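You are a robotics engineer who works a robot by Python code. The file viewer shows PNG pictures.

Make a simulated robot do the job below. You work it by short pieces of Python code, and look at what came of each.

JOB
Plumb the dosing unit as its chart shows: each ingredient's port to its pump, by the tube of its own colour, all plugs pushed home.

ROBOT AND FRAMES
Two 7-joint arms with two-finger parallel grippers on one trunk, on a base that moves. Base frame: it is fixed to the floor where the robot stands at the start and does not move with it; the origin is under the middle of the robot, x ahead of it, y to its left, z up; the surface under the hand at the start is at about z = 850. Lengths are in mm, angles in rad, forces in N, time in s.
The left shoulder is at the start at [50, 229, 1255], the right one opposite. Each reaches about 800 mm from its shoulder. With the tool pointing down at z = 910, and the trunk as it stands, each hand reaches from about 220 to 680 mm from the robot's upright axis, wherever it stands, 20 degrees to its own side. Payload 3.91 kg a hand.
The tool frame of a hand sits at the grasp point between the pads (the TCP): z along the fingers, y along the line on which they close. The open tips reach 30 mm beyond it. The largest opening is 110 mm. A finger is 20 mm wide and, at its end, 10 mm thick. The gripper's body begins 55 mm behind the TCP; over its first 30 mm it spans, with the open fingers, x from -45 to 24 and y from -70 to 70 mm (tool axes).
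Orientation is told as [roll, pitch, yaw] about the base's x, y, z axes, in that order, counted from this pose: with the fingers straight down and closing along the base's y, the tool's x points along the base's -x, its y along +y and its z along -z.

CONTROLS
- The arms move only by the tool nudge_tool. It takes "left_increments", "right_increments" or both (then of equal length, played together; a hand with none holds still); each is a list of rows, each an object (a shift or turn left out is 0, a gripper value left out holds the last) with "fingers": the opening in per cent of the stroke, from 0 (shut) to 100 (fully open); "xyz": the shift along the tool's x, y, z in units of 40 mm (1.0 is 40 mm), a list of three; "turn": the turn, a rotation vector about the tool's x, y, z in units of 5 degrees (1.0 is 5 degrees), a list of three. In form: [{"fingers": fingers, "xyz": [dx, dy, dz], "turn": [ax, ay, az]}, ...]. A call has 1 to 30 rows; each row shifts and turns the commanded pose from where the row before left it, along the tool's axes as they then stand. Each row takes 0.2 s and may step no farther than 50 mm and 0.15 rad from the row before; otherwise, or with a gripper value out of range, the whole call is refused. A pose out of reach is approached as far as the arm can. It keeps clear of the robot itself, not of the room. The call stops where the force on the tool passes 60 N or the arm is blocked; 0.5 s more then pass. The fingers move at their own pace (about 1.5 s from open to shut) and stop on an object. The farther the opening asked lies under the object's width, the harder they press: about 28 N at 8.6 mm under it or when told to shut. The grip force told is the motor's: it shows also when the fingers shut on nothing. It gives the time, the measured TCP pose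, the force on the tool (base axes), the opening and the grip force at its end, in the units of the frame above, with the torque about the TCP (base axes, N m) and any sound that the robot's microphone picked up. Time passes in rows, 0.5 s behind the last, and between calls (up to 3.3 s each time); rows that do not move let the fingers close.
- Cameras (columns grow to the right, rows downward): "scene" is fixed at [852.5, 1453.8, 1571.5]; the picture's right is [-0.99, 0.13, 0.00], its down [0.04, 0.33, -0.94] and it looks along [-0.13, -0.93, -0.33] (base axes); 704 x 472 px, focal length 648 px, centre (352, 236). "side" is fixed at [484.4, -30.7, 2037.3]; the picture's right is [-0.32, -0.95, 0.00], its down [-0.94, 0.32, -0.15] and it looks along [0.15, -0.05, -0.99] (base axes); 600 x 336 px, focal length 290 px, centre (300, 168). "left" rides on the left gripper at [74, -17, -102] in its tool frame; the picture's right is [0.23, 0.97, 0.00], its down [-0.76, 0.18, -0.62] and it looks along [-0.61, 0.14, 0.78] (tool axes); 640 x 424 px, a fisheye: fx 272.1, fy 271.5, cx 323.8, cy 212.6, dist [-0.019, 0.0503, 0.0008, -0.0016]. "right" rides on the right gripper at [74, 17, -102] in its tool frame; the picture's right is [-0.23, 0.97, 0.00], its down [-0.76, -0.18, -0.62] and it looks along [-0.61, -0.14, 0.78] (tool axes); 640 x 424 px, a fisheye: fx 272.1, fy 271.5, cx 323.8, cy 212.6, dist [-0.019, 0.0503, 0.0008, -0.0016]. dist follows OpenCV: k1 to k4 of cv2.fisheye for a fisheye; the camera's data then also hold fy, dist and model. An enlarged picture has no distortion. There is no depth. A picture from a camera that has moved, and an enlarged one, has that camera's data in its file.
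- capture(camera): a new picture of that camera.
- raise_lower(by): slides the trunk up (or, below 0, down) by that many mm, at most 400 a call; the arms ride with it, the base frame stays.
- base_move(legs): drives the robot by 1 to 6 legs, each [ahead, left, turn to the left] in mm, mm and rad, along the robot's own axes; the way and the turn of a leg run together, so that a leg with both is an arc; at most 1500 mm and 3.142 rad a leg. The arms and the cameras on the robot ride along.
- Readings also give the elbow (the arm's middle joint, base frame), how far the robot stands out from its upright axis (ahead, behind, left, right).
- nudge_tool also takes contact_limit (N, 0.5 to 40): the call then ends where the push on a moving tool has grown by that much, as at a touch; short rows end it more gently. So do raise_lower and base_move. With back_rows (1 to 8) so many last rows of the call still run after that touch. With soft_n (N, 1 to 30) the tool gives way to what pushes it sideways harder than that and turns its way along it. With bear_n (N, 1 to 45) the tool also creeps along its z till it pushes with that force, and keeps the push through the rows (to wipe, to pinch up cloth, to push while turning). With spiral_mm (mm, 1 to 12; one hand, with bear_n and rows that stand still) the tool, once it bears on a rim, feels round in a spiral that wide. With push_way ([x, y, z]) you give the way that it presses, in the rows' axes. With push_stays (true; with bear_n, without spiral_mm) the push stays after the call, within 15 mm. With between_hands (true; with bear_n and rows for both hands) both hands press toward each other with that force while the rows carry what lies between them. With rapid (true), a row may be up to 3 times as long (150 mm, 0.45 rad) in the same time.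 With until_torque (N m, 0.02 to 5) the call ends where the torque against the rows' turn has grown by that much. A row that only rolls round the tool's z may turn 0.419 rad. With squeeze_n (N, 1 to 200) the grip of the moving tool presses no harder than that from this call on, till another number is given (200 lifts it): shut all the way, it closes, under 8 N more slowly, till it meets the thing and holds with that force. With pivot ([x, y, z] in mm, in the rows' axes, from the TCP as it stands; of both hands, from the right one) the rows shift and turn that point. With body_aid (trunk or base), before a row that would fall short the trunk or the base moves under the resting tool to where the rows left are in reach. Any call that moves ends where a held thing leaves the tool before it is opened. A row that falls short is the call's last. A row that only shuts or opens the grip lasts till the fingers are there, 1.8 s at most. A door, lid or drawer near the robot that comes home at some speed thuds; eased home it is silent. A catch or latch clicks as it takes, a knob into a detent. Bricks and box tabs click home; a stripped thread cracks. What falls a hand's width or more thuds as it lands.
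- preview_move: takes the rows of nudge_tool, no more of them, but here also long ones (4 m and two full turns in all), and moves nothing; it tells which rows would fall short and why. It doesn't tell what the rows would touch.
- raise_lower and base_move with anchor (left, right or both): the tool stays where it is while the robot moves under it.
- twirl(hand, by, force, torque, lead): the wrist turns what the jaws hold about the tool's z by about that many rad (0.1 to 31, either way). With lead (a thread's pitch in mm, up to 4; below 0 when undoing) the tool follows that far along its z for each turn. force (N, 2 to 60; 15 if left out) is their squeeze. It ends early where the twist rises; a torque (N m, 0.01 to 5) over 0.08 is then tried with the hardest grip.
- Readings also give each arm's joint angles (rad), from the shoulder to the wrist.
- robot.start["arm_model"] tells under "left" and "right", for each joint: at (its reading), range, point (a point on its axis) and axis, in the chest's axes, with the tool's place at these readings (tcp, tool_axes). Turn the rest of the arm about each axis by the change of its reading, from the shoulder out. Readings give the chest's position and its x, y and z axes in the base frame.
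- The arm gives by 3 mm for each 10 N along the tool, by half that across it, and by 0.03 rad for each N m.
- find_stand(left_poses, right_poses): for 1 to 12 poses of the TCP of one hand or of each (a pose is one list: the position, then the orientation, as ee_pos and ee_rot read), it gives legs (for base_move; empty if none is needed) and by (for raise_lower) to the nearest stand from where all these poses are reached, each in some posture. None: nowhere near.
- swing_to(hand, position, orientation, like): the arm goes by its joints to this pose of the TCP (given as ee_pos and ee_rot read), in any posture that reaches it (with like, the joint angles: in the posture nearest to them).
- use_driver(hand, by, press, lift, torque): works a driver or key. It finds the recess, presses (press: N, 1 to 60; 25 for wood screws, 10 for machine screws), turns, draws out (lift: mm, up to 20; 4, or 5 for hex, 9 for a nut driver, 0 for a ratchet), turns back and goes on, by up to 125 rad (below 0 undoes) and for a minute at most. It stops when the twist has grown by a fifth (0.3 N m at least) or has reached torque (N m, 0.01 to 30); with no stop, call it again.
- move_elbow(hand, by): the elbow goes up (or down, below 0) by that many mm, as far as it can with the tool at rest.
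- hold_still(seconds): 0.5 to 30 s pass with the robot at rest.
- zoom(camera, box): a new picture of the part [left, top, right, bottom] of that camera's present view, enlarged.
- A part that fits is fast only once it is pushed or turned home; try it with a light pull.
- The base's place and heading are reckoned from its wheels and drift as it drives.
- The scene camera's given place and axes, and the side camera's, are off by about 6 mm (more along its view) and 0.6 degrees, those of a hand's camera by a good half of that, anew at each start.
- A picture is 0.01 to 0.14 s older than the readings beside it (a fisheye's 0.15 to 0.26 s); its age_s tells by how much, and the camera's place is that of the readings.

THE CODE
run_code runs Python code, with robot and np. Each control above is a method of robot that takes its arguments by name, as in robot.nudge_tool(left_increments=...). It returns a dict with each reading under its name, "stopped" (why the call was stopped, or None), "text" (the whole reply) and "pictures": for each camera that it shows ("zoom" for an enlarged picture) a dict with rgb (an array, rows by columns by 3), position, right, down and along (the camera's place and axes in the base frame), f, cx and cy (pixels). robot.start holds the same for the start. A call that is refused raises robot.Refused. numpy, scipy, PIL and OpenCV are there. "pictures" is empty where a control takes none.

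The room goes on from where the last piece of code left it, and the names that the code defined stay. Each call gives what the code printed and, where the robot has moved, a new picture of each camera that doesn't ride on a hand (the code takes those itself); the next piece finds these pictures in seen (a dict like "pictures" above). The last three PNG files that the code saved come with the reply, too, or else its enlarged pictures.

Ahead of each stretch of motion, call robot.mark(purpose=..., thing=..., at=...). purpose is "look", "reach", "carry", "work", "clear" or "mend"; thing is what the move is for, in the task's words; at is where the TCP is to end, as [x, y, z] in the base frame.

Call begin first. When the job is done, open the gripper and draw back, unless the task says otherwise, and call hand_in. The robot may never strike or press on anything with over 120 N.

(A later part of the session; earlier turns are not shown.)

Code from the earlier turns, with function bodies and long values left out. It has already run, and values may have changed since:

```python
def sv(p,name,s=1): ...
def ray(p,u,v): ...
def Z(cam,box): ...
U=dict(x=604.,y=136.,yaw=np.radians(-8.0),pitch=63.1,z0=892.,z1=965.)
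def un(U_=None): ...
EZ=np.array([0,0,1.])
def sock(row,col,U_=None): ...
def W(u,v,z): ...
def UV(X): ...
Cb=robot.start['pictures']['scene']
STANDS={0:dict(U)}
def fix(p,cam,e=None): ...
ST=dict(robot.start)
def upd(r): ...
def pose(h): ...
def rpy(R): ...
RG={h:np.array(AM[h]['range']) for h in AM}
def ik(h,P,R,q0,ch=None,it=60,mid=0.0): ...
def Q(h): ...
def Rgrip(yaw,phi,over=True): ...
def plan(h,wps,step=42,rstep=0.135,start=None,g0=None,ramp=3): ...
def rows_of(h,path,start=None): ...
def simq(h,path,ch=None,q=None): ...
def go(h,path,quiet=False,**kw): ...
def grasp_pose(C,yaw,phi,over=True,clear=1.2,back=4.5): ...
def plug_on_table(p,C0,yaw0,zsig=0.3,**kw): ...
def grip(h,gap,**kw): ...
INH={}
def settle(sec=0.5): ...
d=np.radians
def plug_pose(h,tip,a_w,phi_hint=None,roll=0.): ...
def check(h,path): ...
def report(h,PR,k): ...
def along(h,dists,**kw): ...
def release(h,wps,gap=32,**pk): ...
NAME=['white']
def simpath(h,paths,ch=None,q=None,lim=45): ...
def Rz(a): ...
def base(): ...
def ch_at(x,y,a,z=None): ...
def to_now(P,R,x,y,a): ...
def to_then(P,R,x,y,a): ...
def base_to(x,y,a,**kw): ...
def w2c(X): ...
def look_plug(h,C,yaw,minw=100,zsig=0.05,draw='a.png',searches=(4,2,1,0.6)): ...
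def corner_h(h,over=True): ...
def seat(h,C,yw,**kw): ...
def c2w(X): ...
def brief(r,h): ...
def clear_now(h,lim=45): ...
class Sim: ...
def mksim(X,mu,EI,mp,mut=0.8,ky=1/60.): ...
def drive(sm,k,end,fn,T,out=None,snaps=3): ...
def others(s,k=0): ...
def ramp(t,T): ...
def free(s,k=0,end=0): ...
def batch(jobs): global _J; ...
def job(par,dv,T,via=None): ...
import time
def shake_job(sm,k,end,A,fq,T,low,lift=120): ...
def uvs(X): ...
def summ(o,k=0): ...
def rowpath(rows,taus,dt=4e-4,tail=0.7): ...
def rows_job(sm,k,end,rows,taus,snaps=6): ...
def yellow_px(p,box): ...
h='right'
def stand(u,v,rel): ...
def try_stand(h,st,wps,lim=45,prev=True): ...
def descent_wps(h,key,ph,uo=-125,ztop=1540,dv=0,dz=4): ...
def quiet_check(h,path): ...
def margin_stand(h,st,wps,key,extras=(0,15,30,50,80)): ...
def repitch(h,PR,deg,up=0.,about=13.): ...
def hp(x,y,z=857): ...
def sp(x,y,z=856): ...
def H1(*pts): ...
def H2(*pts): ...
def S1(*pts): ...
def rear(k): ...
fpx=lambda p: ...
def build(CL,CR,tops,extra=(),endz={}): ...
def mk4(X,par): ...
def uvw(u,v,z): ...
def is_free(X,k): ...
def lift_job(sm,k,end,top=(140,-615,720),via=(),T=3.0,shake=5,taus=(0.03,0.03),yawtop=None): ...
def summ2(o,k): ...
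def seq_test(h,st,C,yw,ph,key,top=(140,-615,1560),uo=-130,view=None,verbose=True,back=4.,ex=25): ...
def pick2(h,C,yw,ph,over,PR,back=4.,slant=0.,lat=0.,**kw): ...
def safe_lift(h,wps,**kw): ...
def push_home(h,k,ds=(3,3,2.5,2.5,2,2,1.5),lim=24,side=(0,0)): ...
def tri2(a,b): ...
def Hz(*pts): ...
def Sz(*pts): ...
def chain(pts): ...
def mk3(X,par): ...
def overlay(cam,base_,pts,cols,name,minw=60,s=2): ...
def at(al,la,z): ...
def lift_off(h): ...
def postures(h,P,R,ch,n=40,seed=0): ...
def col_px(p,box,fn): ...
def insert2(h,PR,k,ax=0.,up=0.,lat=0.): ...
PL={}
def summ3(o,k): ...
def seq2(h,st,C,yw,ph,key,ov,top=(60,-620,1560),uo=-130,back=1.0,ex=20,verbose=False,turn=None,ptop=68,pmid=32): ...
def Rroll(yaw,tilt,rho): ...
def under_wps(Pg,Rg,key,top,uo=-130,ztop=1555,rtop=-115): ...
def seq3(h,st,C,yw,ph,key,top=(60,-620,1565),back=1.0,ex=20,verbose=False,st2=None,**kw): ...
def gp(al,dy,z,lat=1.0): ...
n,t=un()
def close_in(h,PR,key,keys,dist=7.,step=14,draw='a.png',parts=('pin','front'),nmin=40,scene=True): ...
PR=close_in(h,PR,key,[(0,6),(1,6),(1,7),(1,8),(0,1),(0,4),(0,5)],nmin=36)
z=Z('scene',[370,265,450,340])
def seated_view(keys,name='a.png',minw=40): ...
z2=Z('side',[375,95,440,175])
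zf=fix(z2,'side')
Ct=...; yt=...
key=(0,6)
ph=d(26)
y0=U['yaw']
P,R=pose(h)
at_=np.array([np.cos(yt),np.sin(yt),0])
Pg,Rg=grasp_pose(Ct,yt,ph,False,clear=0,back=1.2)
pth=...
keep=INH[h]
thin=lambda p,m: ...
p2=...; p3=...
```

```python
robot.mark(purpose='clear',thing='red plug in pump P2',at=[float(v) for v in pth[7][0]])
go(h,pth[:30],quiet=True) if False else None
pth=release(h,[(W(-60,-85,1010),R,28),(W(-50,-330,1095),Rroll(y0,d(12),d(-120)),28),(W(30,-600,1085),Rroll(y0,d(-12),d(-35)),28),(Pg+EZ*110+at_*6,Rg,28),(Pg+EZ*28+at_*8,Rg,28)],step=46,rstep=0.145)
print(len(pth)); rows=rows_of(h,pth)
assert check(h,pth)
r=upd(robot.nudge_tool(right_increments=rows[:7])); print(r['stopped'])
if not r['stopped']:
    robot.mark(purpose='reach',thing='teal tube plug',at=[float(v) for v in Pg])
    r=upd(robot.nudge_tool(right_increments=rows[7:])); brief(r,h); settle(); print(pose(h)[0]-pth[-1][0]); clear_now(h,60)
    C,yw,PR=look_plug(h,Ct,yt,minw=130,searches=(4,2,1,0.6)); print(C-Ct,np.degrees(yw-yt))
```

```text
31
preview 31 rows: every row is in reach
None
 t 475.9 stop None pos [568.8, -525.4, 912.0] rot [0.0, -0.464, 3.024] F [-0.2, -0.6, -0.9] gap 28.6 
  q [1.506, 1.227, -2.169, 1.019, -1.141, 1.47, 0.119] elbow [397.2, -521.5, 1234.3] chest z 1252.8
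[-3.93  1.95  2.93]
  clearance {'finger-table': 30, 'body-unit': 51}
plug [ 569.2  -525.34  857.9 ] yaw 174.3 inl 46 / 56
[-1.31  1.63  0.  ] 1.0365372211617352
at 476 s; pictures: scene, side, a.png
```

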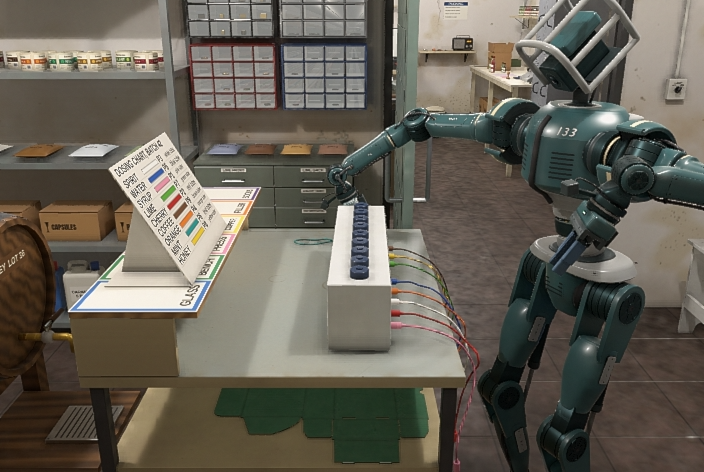

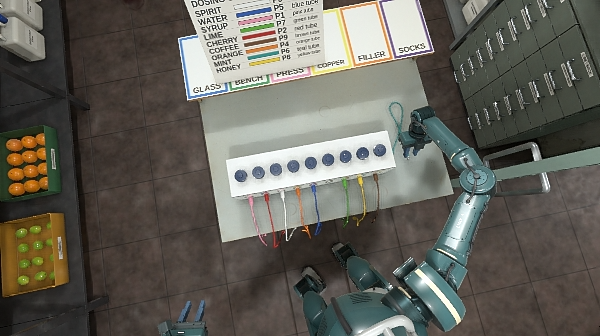

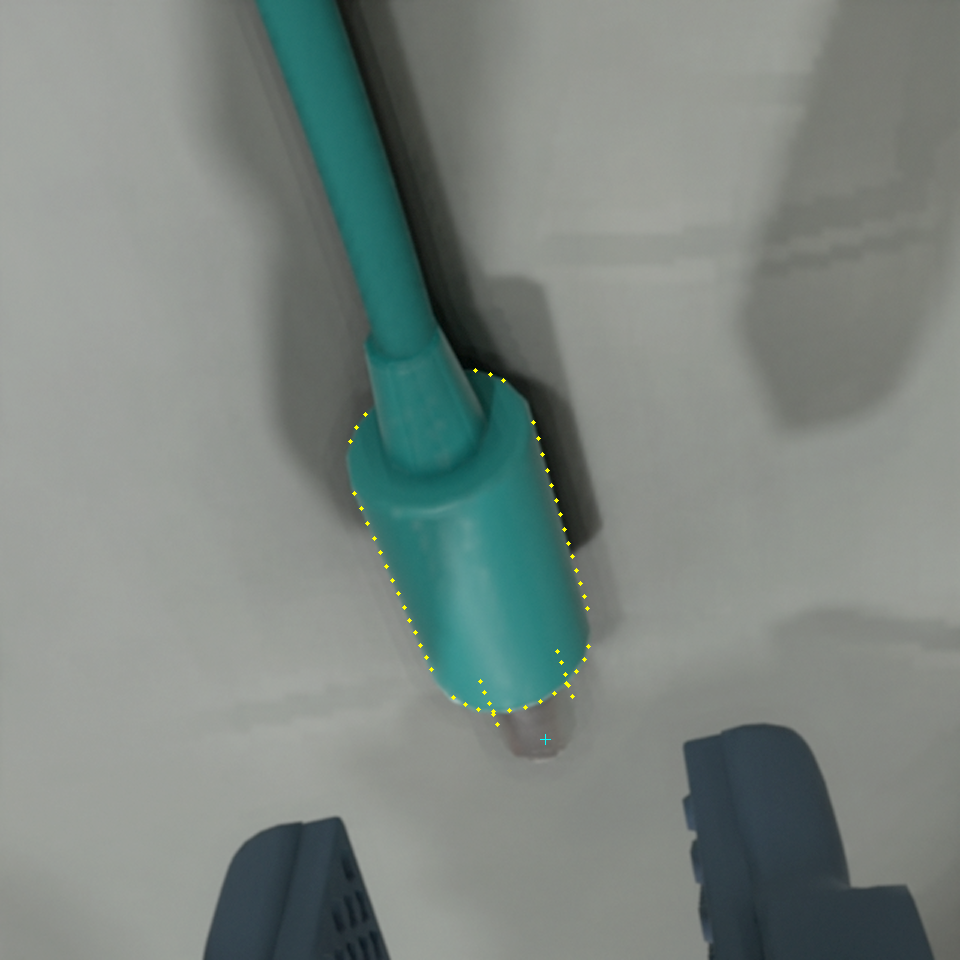

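```python
Pg,Rg=grasp_pose(C,yw,ph,False,clear=0,back=1.2); P0=PR[0]; z0=P0[2]-Pg[2]
dzs=[x for x in np.arange(4,z0-2,4.6)[::-1]]+[2,0.7,-0.5,-1.7,-3]
path=[(Pg+EZ*dz+np.r_[(P0-Pg)[:2],0]*max(0,(dz-10)/(z0-10)),Rg,None) for dz in dzs]
r=upd(robot.nudge_tool(right_increments=rows_of(h,path,PR),contact_limit=3)); print('touch',bool(r['stopped']),'corner %.1f'%corner_h(h,False),Rz(-yw)@(pose(h)[0]-Pg))
assert corner_h(h,False)<1.6
grip(h,0); P,R=pose(h); a_=np.array([np.cos(yw),np.sin(yw),0]); Cg=R.T@(np.r_[C[:2],858]-P); ag=R.T@a_; Cg[1]=0; ag[1]=0; ag/=np.linalg.norm(ag); print('geom',Cg,ag); seat(h,C,yw); INH[h]=(0.6*Cg+0.4*INH[h][0]*[1,0,1],ag)
if INH[h][0][2]<26.6:
    Ptop=W(70,-630,1565); robot.mark(purpose='carry',thing='teal tube to pump P6',at=[float(v) for v in Ptop])
    if lift_off(h):
        P,R=pose(h); w2,w3=under_wps(P,R,key,(70,-630,1565)); w2[0]=(P+EZ*130+(W(15,0,0)-W(0,0,0)),R)
        p2=plan(h,w2,step=42,ramp=4)
        if check(h,p2):
            go(h,p2); clear_now(h,70); z1=Z('scene',[290,0,420,270]); sv(z1,'z1.png',1.5)
```

```text
touch True corner 0.3 [1.72 0.7  0.33]
 t 479.7 stop None pos [577.7, -526.9, 881.5] rot [0.0, -0.456, 3.04] F [-0.3, -0.2, -0.3] gap 14.7 
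  q [1.389, 1.143, -2.154, 0.892, -1.082, 1.414, 0.044] elbow [413.4, -507.9, 1218.1] chest z 1252.8
geom [ 2.61  0.   24.89] [-0.9   0.    0.44]
in hand [ 3.51 -0.07 24.54] [-0.9   0.    0.44] d(ax,lat,down) [-0.96 -0.07  0.  ] pitch,yaw deg [0. 0.] inl 9 / 56
gap 14.7 None
preview 26 rows: every row is in reach
 t 486.8 stop None pos [583.0, -493.2, 1564.5] rot [1.151, -0.408, -1.545] F [0.7, 0.2, -0.1] gap 14.7 
  q [2.686, 1.253, -1.457, 1.491, -2.021, 1.749, -1.642] elbow [329.3, -549.2, 1359.5] chest z 1252.5
  err [ 1.81  1.25 -0.5 ] [-5.4  0.3 -2.2]
  clearance {}
at 487 s; pictures: scene, side, a.png, z1.png
```

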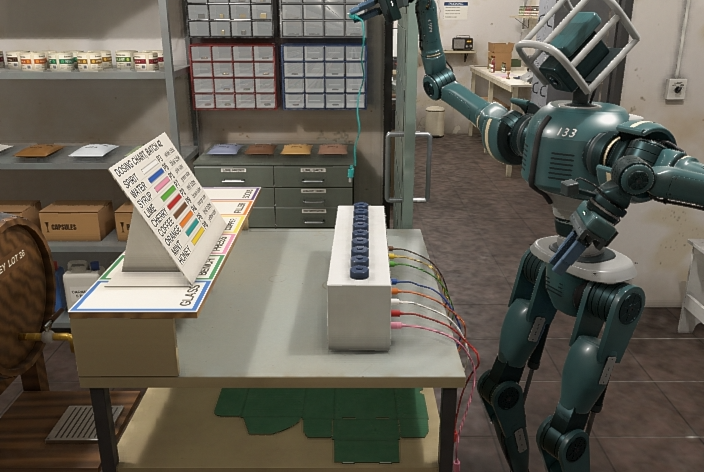

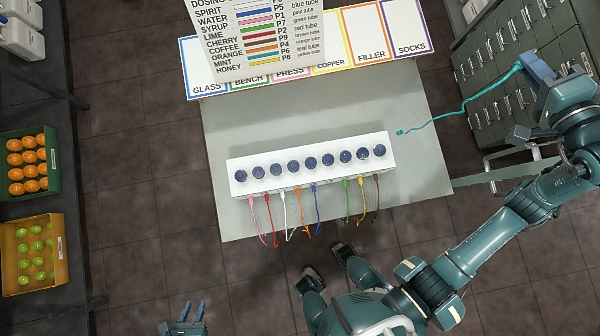

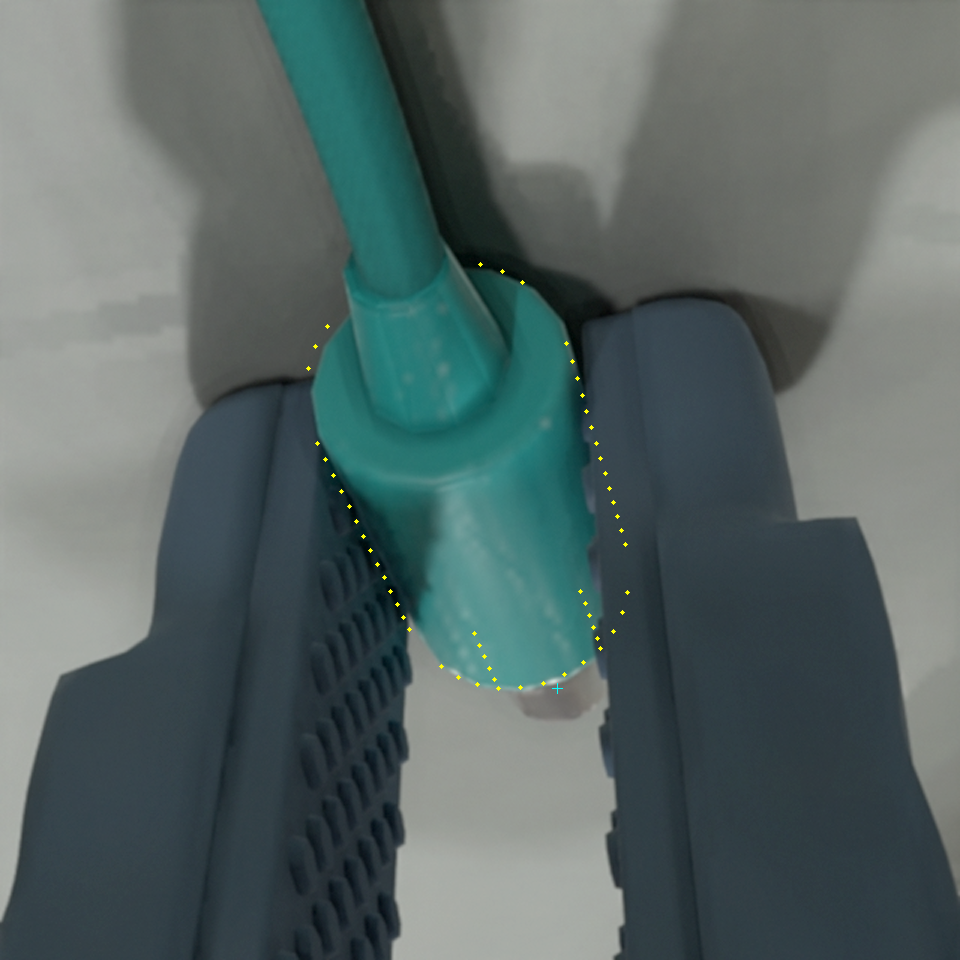

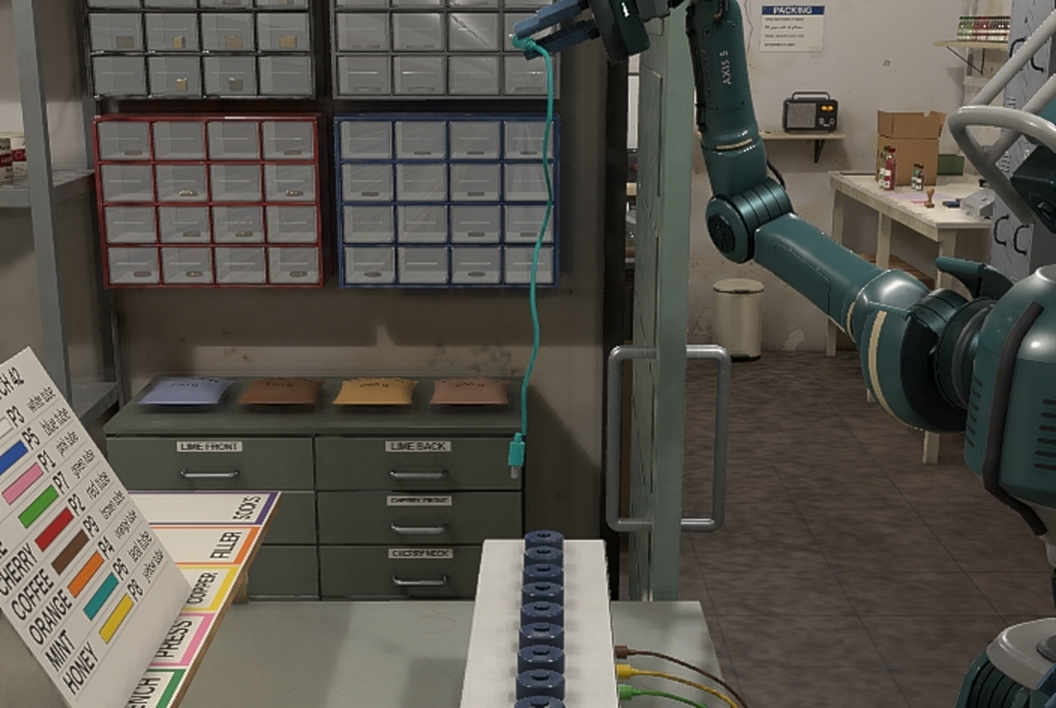

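```python
bL=robot.capture(camera='left')['pictures']['left']; sv(bL,'a.png',1.6)
zS=Z('scene',[395,320,515,472]); sv(zS,'b.png',1.6)
print(ST['trunk travel'] if 'trunk travel' in ST else [k for k in ST], UV(pose('left')[0]), Q('left'), RG['left'].T)
```

```text
['stopped', 'text', 'time_s', 'left_ee_pos', 'left_ee_rot', 'left_wrist_force', 'left_wrist_torque', 'left_finger_gap', 'left_grasp_force', 'left_joint angles', 'left_elbow', 'right_ee_pos', 'right_ee_rot', 'right_wrist_force', 'right_wrist_torque', 'right_finger_gap', 'right_grasp_force', 'right_joint angles', 'right_elbow', 'trunk travel left (down, up)', 'robot x, y, heading', 'stands out', 'chest position', 'chest axes', 'pictures', 'arm_model', "right joints allow a turn about the tool's z of", 'left_mean force', 'right_mean force', 'right hand out of reach, approached as far as the arm can', 'stopped in row 12 (right hand)', 'heard', "left joints allow a turn about the tool's z of", 'stops so far', 'stopped in leg 1', 'stopped in row 7 (left hand)', 'stopped in row 9 (left hand)', 'stopped in row 10 (right hand)', 'stopped in row 5 (right hand)', 'stopped in row 11 (right hand)', 'stopped in row 4 (right hand)'] [-320.32  179.31 1131.1 ] [ 2.06  1.72 -1.87  2.23 -1.47  1.21 -0.07] [[-1.15 -0.4  -2.57  0.03 -2.86 -2.01 -3.  ]
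 [ 2.97  2.57  2.57  2.51  2.86  2.01  3.  ]]
at 491 s; pictures: a.png, b.png
```

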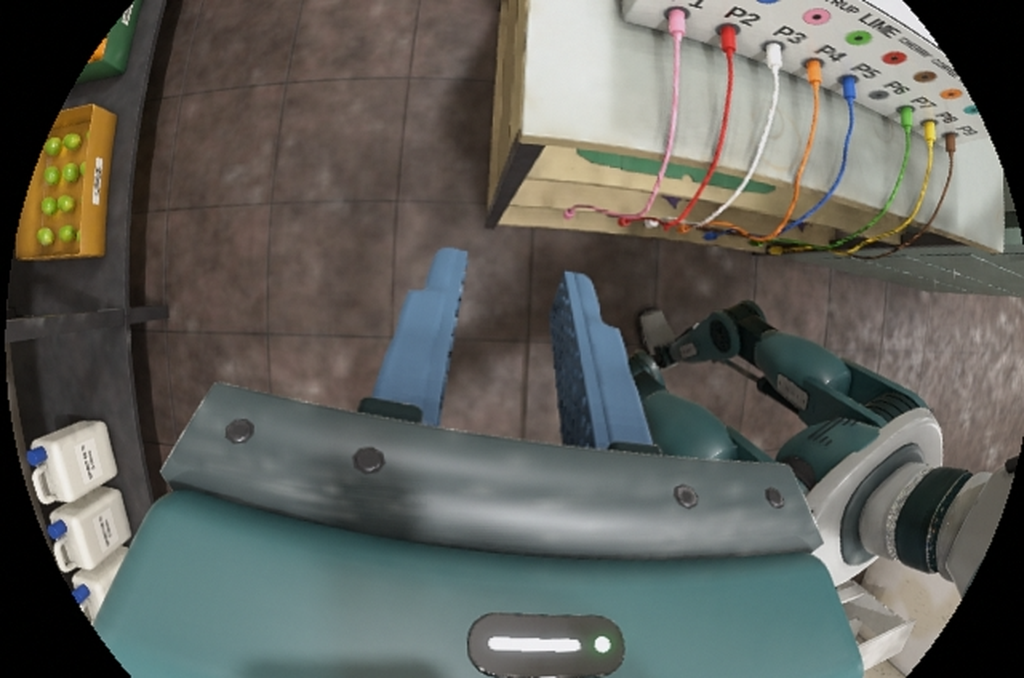

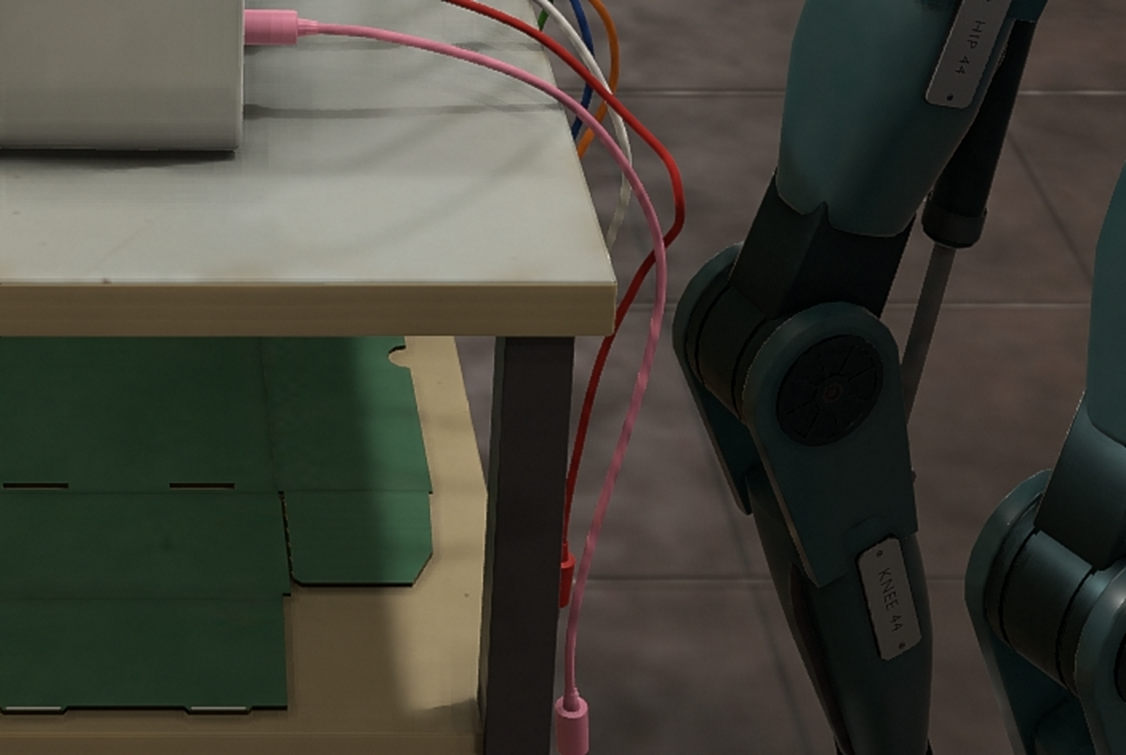

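```python
zL=Z('left',[340,100,510,185]); sv(zL,'a.png',1.7); zLf=fix(zL,'left')
zSf=fix(zS,'scene')
def on_v(p,u,v,vv,world=False):
    o,dd=ray(p,u,v)
    if world: o2=w2c(o); dd=w2c(o+dd)-o2; o=o2
    a=UV(o); b_=UV(o+dd)-a; return a+b_*(vv-a[1])/b_[1]
print('pink rear',on_v(zSf,572/1.6,705/1.6,10,True),'red rear',on_v(zSf,565/1.6,562/1.6,-55,True))
print('shelf corner if v=130',on_v(zSf,480/1.6,735/1.6,130,True),'leg',on_v(zSf,555/1.6,735/1.6,130,True),'top',on_v(zSf,613/1.6,285/1.6,147,True))
print(ST['trunk travel left (down, up)'],zL['rgb'].shape)
```

```text
pink rear [-170.6    10.    524.93] red rear [-173.76  -55.    561.15]
shelf corner if v=130 [-109.58  130.    602.82] leg [-143.26  130.    603.3 ] top [-153.62  147.    846.03]
[-474.0, 29.0] (640, 640, 3)
at 494 s; pictures: a.png
```

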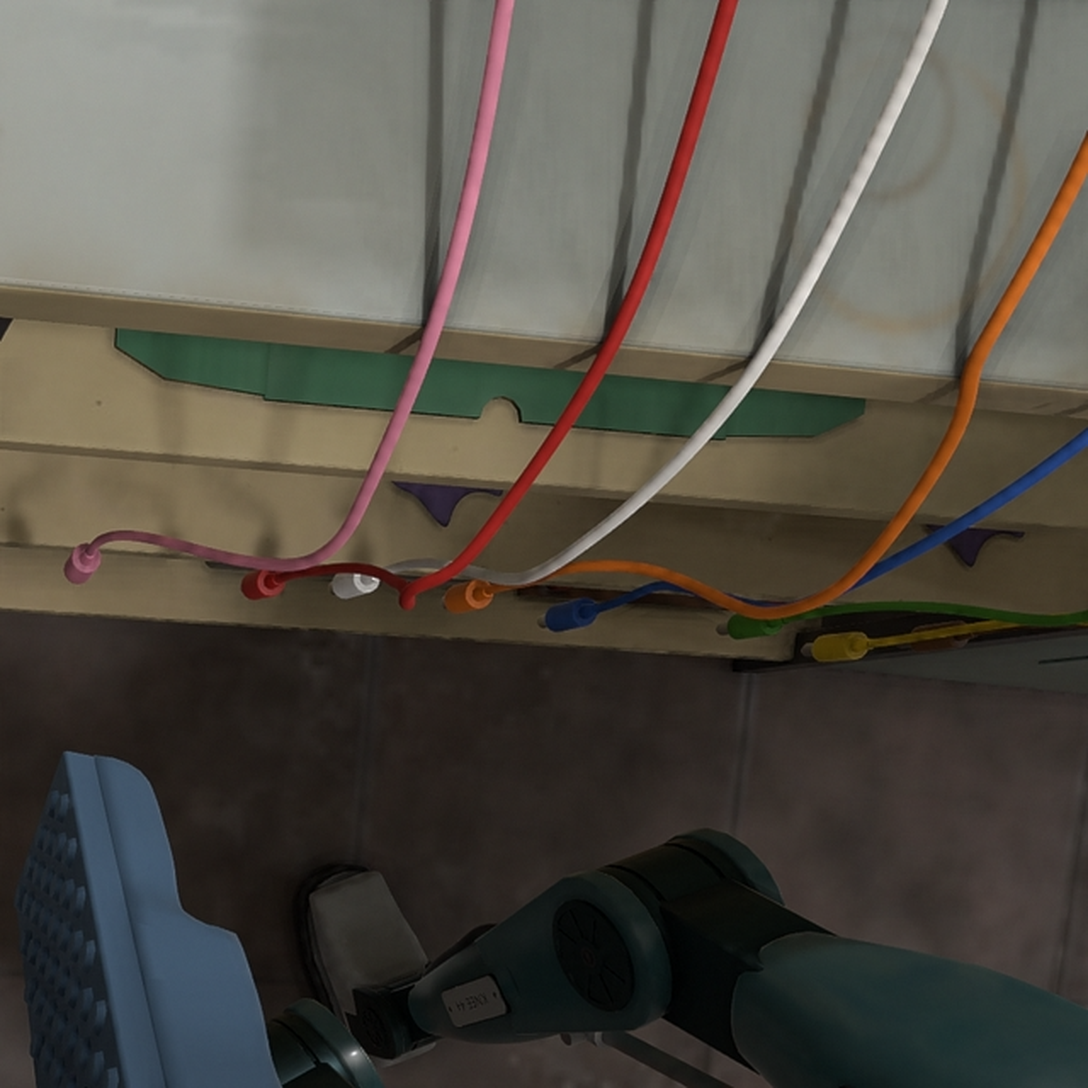

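```python
PORT={'pink':(1,3),'red':(2,5),'white':(3,1),'orange':(4,7),'blue':(5,2),'teal':(6,8),'green':(7,4),'yellow':(8,9),'brown':(9,6)}
def pick_pose(C,yaw,phi,top,seat_z=19.,fwd=1.5):
    R=Rgrip(yaw,np.pi/2-phi,top); a=R.T@-EZ; Ct_=np.array([0,0,seat_z])+a*fwd
    return C-R@Ct_,R,(Ct_,a)
def up_wps(h,C,yaw,phi,top,sgn,key,uo=-235):
    """sgn: direction of the half roll; returns pick pose and waypoints to 40 mm before the port"""
    Pg,Rg,inh=pick_pose(C,yaw,phi,top); y0=U['yaw']; keep=INH.get(h); INH[h]=inh; n,t=un()
    Pe,Re=plug_pose(h,sock(*key)-40*n+3*EZ,n); Pi,Ri=plug_pose(h,sock(*key)+17*n,n); INH[h]=keep
    r0=0 if top else np.pi; u0,v0,z0=UV(Pg); v1=UV(sock(*key))[1]; dy=yaw-y0
    w=[(W(u0-45,v0,z0+70),Rroll(y0+dy*0.9,np.pi/2-phi-d(4),r0+sgn*d(8))),
       (W(uo,v0+0.15*(v1-v0),790),Rroll(y0+dy*0.5,d(48),r0+sgn*d(55))),
       (W(uo+15,v0+0.55*(v1-v0),975),Rroll(y0+dy*0.2,d(32),r0+sgn*d(115))),
       (W(-150,v0+0.92*(v1-v0),1025),Rroll(y0,phi+d(3),r0+sgn*d(168))),(Pe,Re)]
    return Pg,Rg,w,(Pi,Ri)
def eval_tube(h,col,ch,phi,top,sgn,dyaw,q0,C=None):
    p,k=PORT[col]; C=W(-170,-63.15*(p-1),530) if C is None else C
    Pg,Rg,w,fin=up_wps(h,C,U['yaw']+dyaw,phi,top,sgn,(1,k)); path=[(Pg-Rg[:,2]*70,Rg,None),(Pg,Rg,None)]+plan(h,w,start=(Pg,Rg))+[fin+(None,)]
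    q,e,er,pts=ik(h,path[0][0],path[0][1],q0,ch,it=80,mid=0.15); o=simq(h,path,ch,q); qs=np.array([x[0] for x in o]); mg=np.minimum(qs-RG[h][:,0],RG[h][:,1]-qs).min(0)
    return max(x[1] for x in o),max(x[2] for x in o),mg,qs[1],qs[-1]
np.set_printoptions(precision=2,suppress=True,linewidth=170)
st=stand(-660,-253,0); ch=ch_at(*st,1075)
for hh,cols in (('right',['yellow','teal','orange','brown','green']),('left',['white','blue','pink','red','green'])):
    for col in cols:
        for top,sgn,q7 in ((True,-1 if hh=='right' else 1,0),(False,1 if hh=='right' else -1,-2.6 if hh=='right' else 2.6)):
            q0=[0.3,0.6,-0.5,1.2,-1.0,0.5,q7]
            e,er,mg,qa,qb=eval_tube(hh,col,ch,d(22),top,sgn,0,q0); print(hh,col,top,'err %.0f %.2f'%(e,er),'mg',mg.min().round(2),mg.argmin()+1,qa,qb)
```

```text
right yellow True err 330 0.70 mg 0.03 7 [ 0.07  0.34 -0.75  1.19 -1.37 -0.54 -1.16] [ 2.52 -0.21 -2.45  2.47  0.84 -1.05 -2.97]
right yellow False err 573 1.80 mg 0.27 4 [ 0.49  0.24 -1.2   0.31 -2.44 -0.59 -2.56] [ 0.41 -0.05 -0.3   0.31 -1.15 -1.   -2.56]
right teal True err 328 1.01 mg 0.02 4 [ 0.05 -0.05 -0.57  1.02 -1.64 -0.53 -1.26] [ 2.3  -0.05 -2.26  2.49  0.87 -1.36 -2.91]
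right teal False err 375 1.79 mg 0.15 7 [-0.04  1.72 -0.65  2.19 -1.26  0.03 -2.65] [-0.04  1.81 -0.53  2.06 -1.26 -0.06 -1.62]
right orange True err 290 1.03 mg 0.02 4 [ 0.35 -0.31 -1.05  0.48 -1.4  -0.85 -1.04] [ 2.43 -0.1  -2.29  2.36  0.83 -1.06 -2.97]
right orange False err 377 2.44 mg 0.33 4 [ 0.01  1.24 -0.7   1.99 -1.3   0.14 -2.6 ] [ 0.01  1.31 -0.7   2.13 -1.3   0.09 -2.6 ]
right brown True err 256 0.88 mg 0.05 7 [ 0.25  0.59 -1.13  1.2  -1.21 -0.68 -0.91] [ 2.4  -0.01 -2.28  2.29  0.62 -0.97 -2.95]
right brown False err 467 2.21 mg 0.2 4 [ 0.55  0.3  -1.78  0.23 -1.84 -0.75 -2.6 ] [ 0.86  0.9  -1.55  1.63 -1.26 -0.05 -0.15]
right green True err 173 0.67 mg 0.03 7 [ 0.15  0.25 -0.9   1.13 -1.29 -0.67 -1.21] [ 2.52 -0.19 -2.47  1.83  0.47 -0.17 -2.97]
right green False err 288 1.02 mg 0.02 7 [ 0.23  0.37 -0.95  0.88 -1.82 -0.48 -2.98] [ 1.73 -0.27 -1.56  0.49  1.4  -1.41 -2.37]
left white True err 350 0.92 mg 0.02 4 [ 0.14  0.25 -0.9   1.13 -1.29 -0.67 -1.21] [ 2.29 -0.04 -2.25  2.49  0.95 -1.43 -2.9 ]
left white False err 88 0.29 mg 0.02 7 [ 0.19  0.28 -1.    1.13 -1.22 -0.72  1.96] [ 1.2  -0.22  0.43  1.2  -0.48 -1.89  2.82]
left blue True err 327 0.73 mg 0.04 4 [ 0.33 -0.03 -1.2   0.83 -1.16 -0.89 -1.15] [ 2.49 -0.24 -2.36  2.46  0.86 -1.11 -2.89]
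left blue False err 86 0.29 mg 0.02 7 [ 0.31 -0.04 -1.14  0.83 -1.21 -0.87  1.98] [ 1.21 -0.37  0.45  1.19 -0.6  -1.86  2.88]
left pink True err 276 0.63 mg 0.03 7 [ 0.25  0.59 -1.13  1.19 -1.21 -0.68 -0.91] [ 2.61 -0.31 -2.45  2.26  0.77 -0.73 -2.97]
left pink False err 86 0.28 mg 0.02 7 [ 0.09  0.5  -0.81  1.19 -1.38 -0.52  2.16] [ 1.16 -0.29  0.23  1.18 -0.36 -1.91  2.95]
left red True err 240 0.92 mg 0.08 7 [ 0.06  0.33 -0.73  1.19 -1.39 -0.53 -1.16] [ 2.52 -0.11 -2.24  2.07  0.78 -0.66 -2.92]
left red False err 88 0.30 mg 0.02 7 [ 0.14  0.4  -0.91  1.19 -1.28 -0.63  2.03] [ 1.2  -0.37  0.17  1.04 -0.29 -1.82  2.94]
left green True err 296 0.87 mg 0.03 2 [ 0.61 -0.34 -1.93  0.54 -0.47 -1.07 -0.98] [ 2.41 -0.17 -2.22  2.33  0.81 -1.08 -2.83]
left green False err 80 0.25 mg 0.03 7 [ 0.61 -0.34 -1.93  0.53 -0.47 -1.07  2.17] [ 1.17 -0.35  0.2   1.13 -0.34 -1.88  2.97]
at 494 s; pictures: none, as the robot has not moved
```

```python
import re
def cyc(st,drop,p,k,phi,top,sgn,dyaw,uo=-235,zc=530):
    h='right'; C=W(-170,-63.15*(p-1),zc); y0=U['yaw']
    Pg,Rg,w,fin=up_wps(h,C,y0+dyaw,phi,top,sgn,(1,k),uo=uo); up=plan(h,w,start=(Pg,Rg)); up=thin(up,12)
    rho_end=-180 if top else 0
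    P0,R0=pose(h); pre=[(W(-60,-480,1400-drop),Rroll(y0,d(55),d((-115+rho_end)/2)),None),(W(-100,UV(fin[0])[1],1150),Rroll(y0,d(35),d(rho_end)),None)]
    path=pre+up[::-1]+[(Pg-Rg[:,2]*50,Rg,None),(Pg,Rg,None)]+up+[fin+(None,)]
    pp=[to_now(p_+EZ*drop,r_,*st)+(None,) for p_,r_,g in path]
    try: tx=robot.preview_move(right_increments=rows_of(h,pp))['text']
    except robot.Refused as e: return 'REF '+str(e)[:60]
    if 'every row is in reach' in tx: return 'ok'
    m=re.search(r'short: row ([\d, ]+) \(row \d+: ([^;]*); short by ([\d.]+)',tx); rs=[int(x) for x in m.group(1).split(',')]
    return 'r%d-%d/%d %s %s'%(rs[0],rs[-1],len(pp),m.group(2).replace(' at its end (1 is at the shoulder)','').replace('the arm','')[:22],m.group(3))
t0=time.time()
for ub,drop in ((-660,180),(-660,280),(-600,280),(-660,380)):
    st=stand(ub,-253,0)
    for phi in (20,35):
        print(ub,drop,phi,'| top:',[cyc(st,drop,p,k,d(phi),True,-1,0.0) for p,k in ((8,9),(6,8),(4,7))],'\n      below:',[cyc(st,drop,p,k,d(phi),False,1,0.0) for p,k in ((9,6),(7,4),(8,5))],int(time.time()-t0))
```

```text
-660 180 20 | top: ['r9-18/25 joint 5 9.0', 'r11-17/25 joint 3, 5 80.0', 'r12-16/25 joint 3, 5 75.0'] 
      below: ['r9-18/25 joint 5 11.0', 'r10-17/25 joint 3, 5 8.0', 'r10-18/25 joint 3, 5 59.0'] 19
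-660 180 35 | top: ['r9-18/25 joint 5 6.0', 'r12-16/25 joint 3, 5 98.0', 'ok'] 
      below: ['r9-18/25 joint 5 5.0', 'r11-17/25 joint 3, 5 69.0', 'r10-18/25 joint 3, 5 45.0'] 27
-660 280 20 | top: ['r10-18/25 joint 5 34.0', 'r11-16/25 joint 3, 5 10.0', 'r14-14/25 joint 3, 5 26.0'] 
      below: ['r10-18/25 joint 5 34.0', 'r11-25/25 joint 3, 5 42.0', 'r10-17/25 joint 3, 5 8.0'] 36
-660 280 35 | top: ['r11-17/25 joint 3, 5 78.0', 'r12-15/25 joint 3, 5 10.0', 'ok'] 
      below: ['r10-17/25 joint 5 8.0', 'r12-16/25 joint 3, 5 92.0', 'r11-17/25 joint 3, 5 64.0'] 45
-600 280 20 | top: ['r8-20/25 joint 4 44.0', 'r11-16/25 joint 3, 5 6.0', 'r14-14/25 joint 2, 3, 5 26.0'] 
      below: ['r8-20/25 joint 4 38.0', 'r11-18/25 joint 3, 5 42.0', 'r8-21/25 joint 4 7.0'] 54
-600 280 35 | top: ['r8-20/25 joint 4 39.0', 'r12-15/25 joint 3, 5 23.0', 'ok'] 
      below: ['r8-20/25 joint 4 34.0', 'r11-16/25 joint 3, 5 9.0', 'r8-21/25 joint 4 4.0'] 62
-660 380 20 | top: ['r10-18/25 joint 4 35.0', 'r12-15/25 joint 3, 5 25.0', 'ok'] 
      below: ['r10-25/25 joint 4 44.0', 'r2-25/25  is stretched 66.0', 'r2-25/25  is stretched 29.0'] 71
-660 380 35 | top: ['r12-16/25 joint 3, 5 85.0', 'ok', 'ok'] 
      below: ['r11-16/25 joint 5 6.0', 'r2-25/25  is stretched 66.0', 'r2-16/25  is stretched 29.0'] 77
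at 499 s; pictures: scene, side
```

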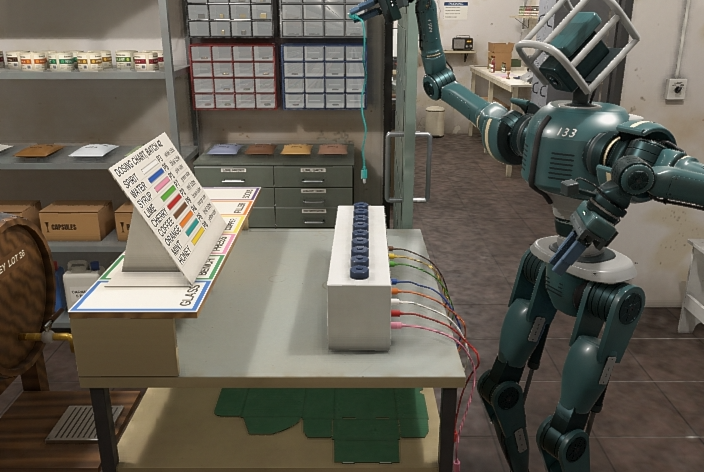

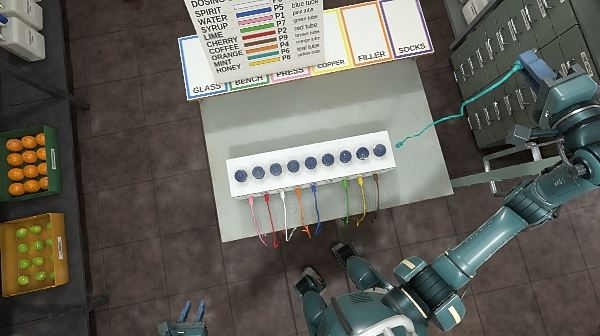

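```python
def cyc2(ub,drop,vp,vk,phi,top,dyaw,uo=-235,zc=520):
    p=1+(253-vp)/63.15; k=int(round(1+(253-vk)/63.15)); return cyc(stand(ub,-253,0),drop,p,k,phi,top,-1,dyaw,uo,zc)
t0=time.time()
for ub,drop in ((-660,300),(-660,380),(-620,380)):
    for phi,dy in ((25,0.0),(25,0.4),(35,0.0),(35,0.35)):
        print(ub,drop,phi,dy,[cyc2(ub,drop,vp,vk,d(phi),True,dy) for vp,vk in ((-40,-250),(-30,-126),(100,-63),(150,0))],int(time.time()-t0))
```

```text
-660 300 25 0.0 ['r12-15/25 joint 3, 5 45.0', 'r12-15/25 joint 3, 5 33.0', 'ok', 'r12-15/25 joint 2, 5 23.0'] 3
-660 300 25 0.4 ['r10-16/23 joint 5 42.0', 'r10-15/23 joint 3, 5 27.0', 'r11-14/23 joint 3, 5 37.0', 'r11-14/23 joint 2, 3, 5 13.0'] 8
-660 300 35 0.0 ['ok', 'ok', 'ok', 'ok'] 11
-660 300 35 0.35 ['r11-15/23 joint 3, 5 92.0', 'r11-15/23 joint 3, 5 80.0', 'ok', 'ok'] 14
-660 380 25 0.0 ['ok', 'ok', 'ok', 'r2-25/25  is stretched 25.0'] 18
-660 380 25 0.4 ['r11-15/23 joint 5 104.0', 'r11-15/23 joint 5 99.0', 'r12-13/23 joint 3, 5 15.0', 'r2-23/23  is stretched 25.0'] 25
-660 380 35 0.0 ['ok', 'ok', 'ok', 'r2-2/25  is stretched 25.0'] 27
-660 380 35 0.35 ['r11-14/23 joint 3, 5 38.0', 'r11-14/23 joint 3, 5 26.0', 'ok', 'r2-2/23  is stretched 25.0'] 32
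-620 380 25 0.0 ['ok', 'ok', 'ok', 'ok'] 34
-620 380 25 0.4 ['r11-15/23 joint 3, 5 96.0', 'r11-15/23 joint 3, 5 84.0', 'r12-13/23 joint 2, 3, 5 5.0', 'ok'] 38
-620 380 35 0.0 ['ok', 'ok', 'ok', 'ok'] 41
-620 380 35 0.35 ['r11-14/23 joint 3, 5 38.0', 'r11-14/23 joint 3, 5 26.0', 'ok', 'ok'] 44
at 499 s; pictures: scene, side
```

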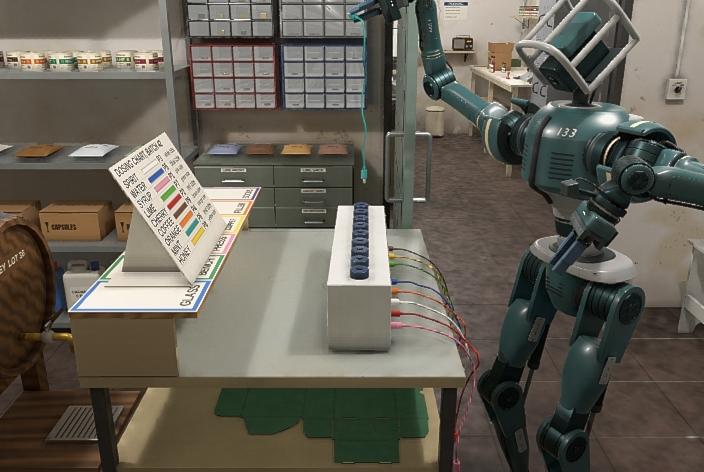

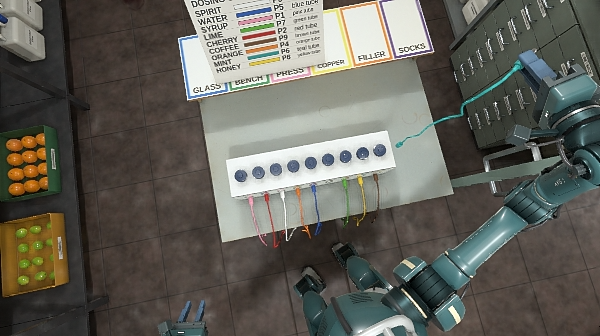

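```python
t0=time.time()
for ub,drop in ((-650,260),(-650,300),(-650,340)):
    for phi,dy in ((25,-0.3),(30,0.0),(30,-0.2),(35,-0.2)):
        print(ub,drop,phi,dy,[cyc2(ub,drop,vp,vk,d(phi),True,dy,zc=510) for vp,vk in ((-130,-190),(-40,-250),(-30,-126),(100,-63),(150,0))],int(time.time()-t0))
for dz in (0,):
    for hh,vv in (('right',-410),):
        Pg,Rg,w,fin=up_wps(hh,W(-170,-440,520),U['yaw']-0.15,d(30),True,-1,(1,9))
        print(robot.find_stand(right_poses=[list(map(float,np.r_[P_,rpy(R_)])) for P_,R_ in [(Pg,Rg),fin]])['text'])
```

```text
-650 260 25 -0.3 ['r12-15/25 joint 3, 5 12.0', 'ok', 'ok', "r12-16/25  would meet the robot' 43.0", "r12-16/25  would meet the robot' 106.0"] 5
-650 260 30 0.0 ['r11-17/25 joint 3, 5 77.0', 'r12-16/25 joint 3, 5 51.0', 'r12-15/25 joint 3, 5 38.0', 'ok', "r12-15/25  would meet the robot' 47.0"] 11
-650 260 30 -0.2 ['r12-16/25 joint 3, 5 58.0', 'ok', 'ok', "r13-14/25  would meet the robot' 19.0", "r12-16/25  would meet the robot' 74.0"] 17
-650 260 35 -0.2 ['r13-14/25 joint 3, 5 8.0', 'ok', 'ok', "r14-14/25  would meet the robot' 14.0", "r12-16/25  would meet the robot' 63.0"] 22
-650 300 25 -0.3 ['ok', 'ok', 'ok', "r12-15/25  would meet the robot' 14.0", "r12-16/25  would meet the robot' 81.0"] 27
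-650 300 30 0.0 ['r11-17/25 joint 3, 5 44.0', 'r12-15/25 joint 3, 5 21.0', 'r12-15/25 joint 3, 5 7.0', 'ok', "r12-15/25  would meet the robot' 20.0"] 32
-650 300 30 -0.2 ['r12-15/25 joint 3, 5 12.0', 'ok', 'ok', 'ok', "r12-16/25  would meet the robot' 44.0"] 37
-650 300 35 -0.2 ['ok', 'ok', 'ok', 'ok', "r12-15/25  would meet the robot' 31.0"] 41
-650 340 25 -0.3 ['ok', 'ok', 'ok', "r13-14/25  would meet the robot' 13.0", 'r12-16/25 joint 2, 5 57.0'] 45
-650 340 30 0.0 ['r11-16/25 joint 3, 5 12.0', 'ok', 'ok', 'ok', 'ok'] 48
-650 340 30 -0.2 ['ok', 'ok', 'ok', 'ok', "r12-15/25  would meet the robot' 15.0"] 51
-650 340 35 -0.2 ['ok', 'ok', 'ok', 'ok', "r13-14/25  would meet the robot' 16.0"] 53
legs: [[0.0, 75.0, 0.0]]
by: -200.0
at 499 s; pictures: scene, side
```

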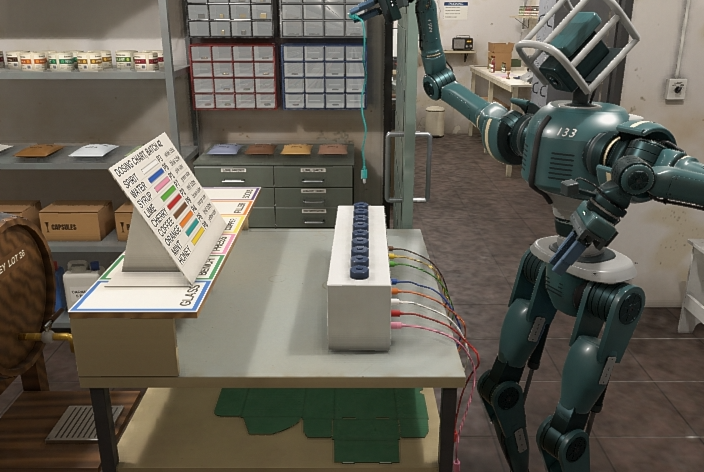

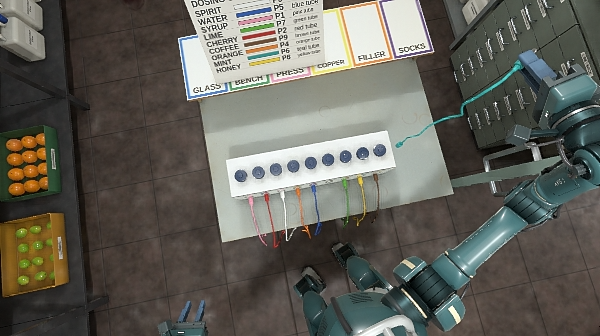

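```python
h='right'; key=(0,6); NAME[0]='teal'; n,t=un(); y0=U['yaw']; stR=stand(-625,-385,0); DROP=330
v6=UV(sock(*key))[1]; Pt,Rt=W(-130,v6,1555),Rroll(y0,d(66),d(-180)); Pe,Re=plug_pose(h,sock(*key)-40*n+4*EZ,n)
pA=plan(h,[(W(-10,-490,1570),Rroll(y0,d(68),d(-150))),(Pt,Rt)],step=36,ramp=4)
pB=plan(h,[(W(-130,v6,1040),Rgrip(y0,d(30),False)),(Pe,Re)],start=(Pt-EZ*DROP,Rt)); Pi,Ri=plug_pose(h,sock(*key)+n*20,n)
full=thin(pA,8)+[to_now(Pt,Rt,*stR)+(None,)]+[to_now(p_+EZ*DROP,r_,*stR)+(None,) for p_,r_,g in pB+[(Pi,Ri,None)]]
print(quiet_check(h,full))
b0,a0=base(); PLp=b0+Rz(a0)@np.array([255,270,1050.]); RLp=Rgrip(a0+0.05,d(55))
pL=plan('left',[(PLp,RLp,36)],step=25,ramp=3); print(len(pA),len(pL),quiet_check('left',pL)); simpath('left',[('park',pL)],lim=80)
print('left after',UV(to_then(PLp,RLp,*stR)[0])-EZ*DROP)
```

```text
(True, 'every row is in reach')
14 9 (False, 'left hand would fall short: row 4, 5, 6, 7, 8, 9 (row 4: joint 4 at its end (1 is at the shoulder); short by 21.0 mm and 0.105 rad; the last pose is in reach with the trunk moved by -350.0 mm; with body_aid the robot looks for a place from which the rows are in reach)')
park 9 maxerr 123.1 end q [ 1.76  2.27 -2.37  2.37 -1.97  0.2  -0.01] margin [0.97 0.3  0.18 0.14 0.9  0.86 2.67] end elbow [-209.  320. 1203.] 
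    near: {}
left after [-370. -115.  720.]
at 499 s; pictures: scene, side
```

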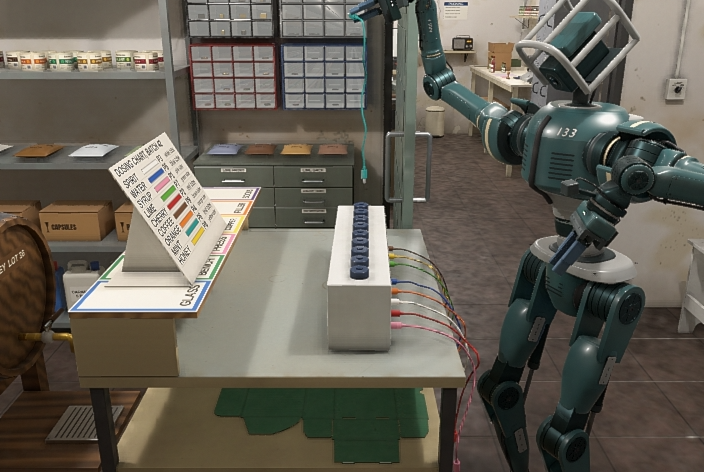

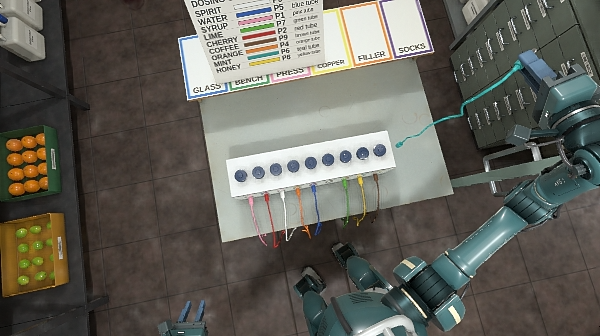

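```python
for rel,tilt,yaw in [((310,250,900),45,0.1),((320,220,900),50,0.25),((330,250,950),35,0.0),((340,200,880),55,0.3),((320,260,1000),25,0.0)]:
    PLp=b0+Rz(a0)@np.array(rel,float); RLp=Rgrip(a0+yaw,d(tilt)); pL=plan('left',[(PLp,RLp,36)],step=25,ramp=3)
    o=simq('left',pL); print(rel,tilt,yaw,quiet_check('left',pL)[1][:90],o[-1][0],round(o[-1][1],1))
```

```text
(310, 250, 900) 45 0.1 left hand would fall short: row 7, 8, 9, 10, 11, 12 (row 7: joint 4 at its end (1 is at th [-0.08  1.34 -0.44  2.44 -2.52  1.06  1.12] 71.5
(320, 220, 900) 50 0.25 left hand would fall short: row 6, 7, 8, 9, 10, 11, 12, 13 (row 6: joint 4 at its end (1 i [-0.45  0.88 -0.04  2.47 -2.73  1.18  0.85] 76.4
(330, 250, 950) 35 0.0 left hand would fall short: row 7, 8, 9, 11 (row 7: joint 4 at its end (1 is at the should [ 0.2   1.22 -0.83  2.47 -2.81  1.25  1.22] 11.2
(340, 200, 880) 55 0.3 left hand would fall short: row 6, 7, 8, 9, 10, 11, 12, 13, 14 (row 6: joint 4 at its end  [-0.33  0.84 -0.16  2.34 -2.78  1.11  0.85] 88.8
(320, 260, 1000) 25 0.0 left hand would fall short: row 6, 7, 8, 9 (row 6: joint 4 at its end (1 is at the shoulde [ 1.27  1.35 -1.64  2.45 -2.27  1.23  1.23] 30.2
at 499 s; pictures: scene, side
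```

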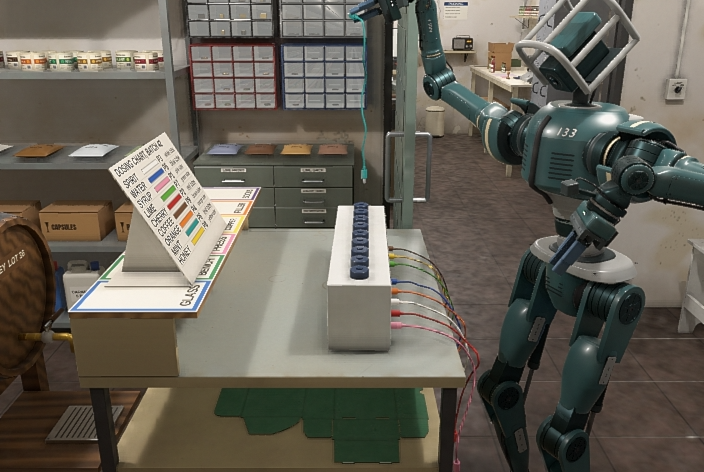

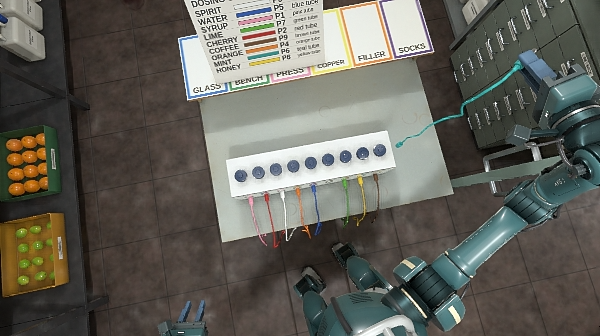

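```python
PLp=b0+Rz(a0)@np.array([292,360,1102.]); RLp=Rgrip(a0,d(10))
def go2(pR,pL,**kw):
    N=max(len(pR),len(pL)); rR=rows_of('right',pR); rL=rows_of('left',pL); rR+=[{}]*(N-len(rR)); rL+=[{}]*(N-len(rL))
    k=int(np.ceil(N/30)); m=int(np.ceil(N/k))
    for i in range(0,N,m):
        r=upd(robot.nudge_tool(right_increments=rR[i:i+m],left_increments=rL[i:i+m],**kw))
        if r['stopped']: break
    brief(r,'right'); brief(r,'left'); return r
pL=plan('left',[(PLp,RLp,36)],step=12,rstep=0.045,ramp=3)
if check('left',pL) and check('right',pA):
    robot.mark(purpose='carry',thing='teal tube to pump P6',at=[float(v) for v in Pe])
    r=go2(pA,pL)
    if not r['stopped']:
        r=base_to(*stR,anchor='right'); print(UV(pose('right')[0]),UV(pose('left')[0]),UV(base()[0]),base()[1]-y0)
```

```text
preview 18 rows: every row is in reach
preview 14 rows: every row is in reach
 t 503.0 stop None pos [428.5, -152.9, 1555.6] rot [0.001, -1.151, -0.141] F [0.2, 0.1, -0.4] gap 14.7 
  q [2.869, 0.548, -1.593, 1.772, -1.552, 2.014, -1.751] elbow [307.4, -404.5, 1519.5] chest z 1253.7
 t 503.0 stop None pos [227.7, 347.2, 1101.9] rot [0.006, 0.173, -2.817] F [0.5, 0.1, -0.8] gap 35.7 
  q [1.976, 1.749, -1.785, 2.429, -1.581, 1.606, 0.681] elbow [-85.7, 424.1, 1236.8] chest z 1253.7
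base [-68.9, -150.4, -0.144] stop None t 507.5 stands out [524.0, 295.0, 601.0, 295.0] L [273.2, 163.7, 1102.8] R [430.8, -152.4, 1555.0]
  > stops so far: 1
[-128.27 -313.29 1555.  ] [-329.92  -23.3  1102.8 ] [-623.01 -383.57    0.  ] 0.001109579270960892
at 508 s; pictures: scene, side
```

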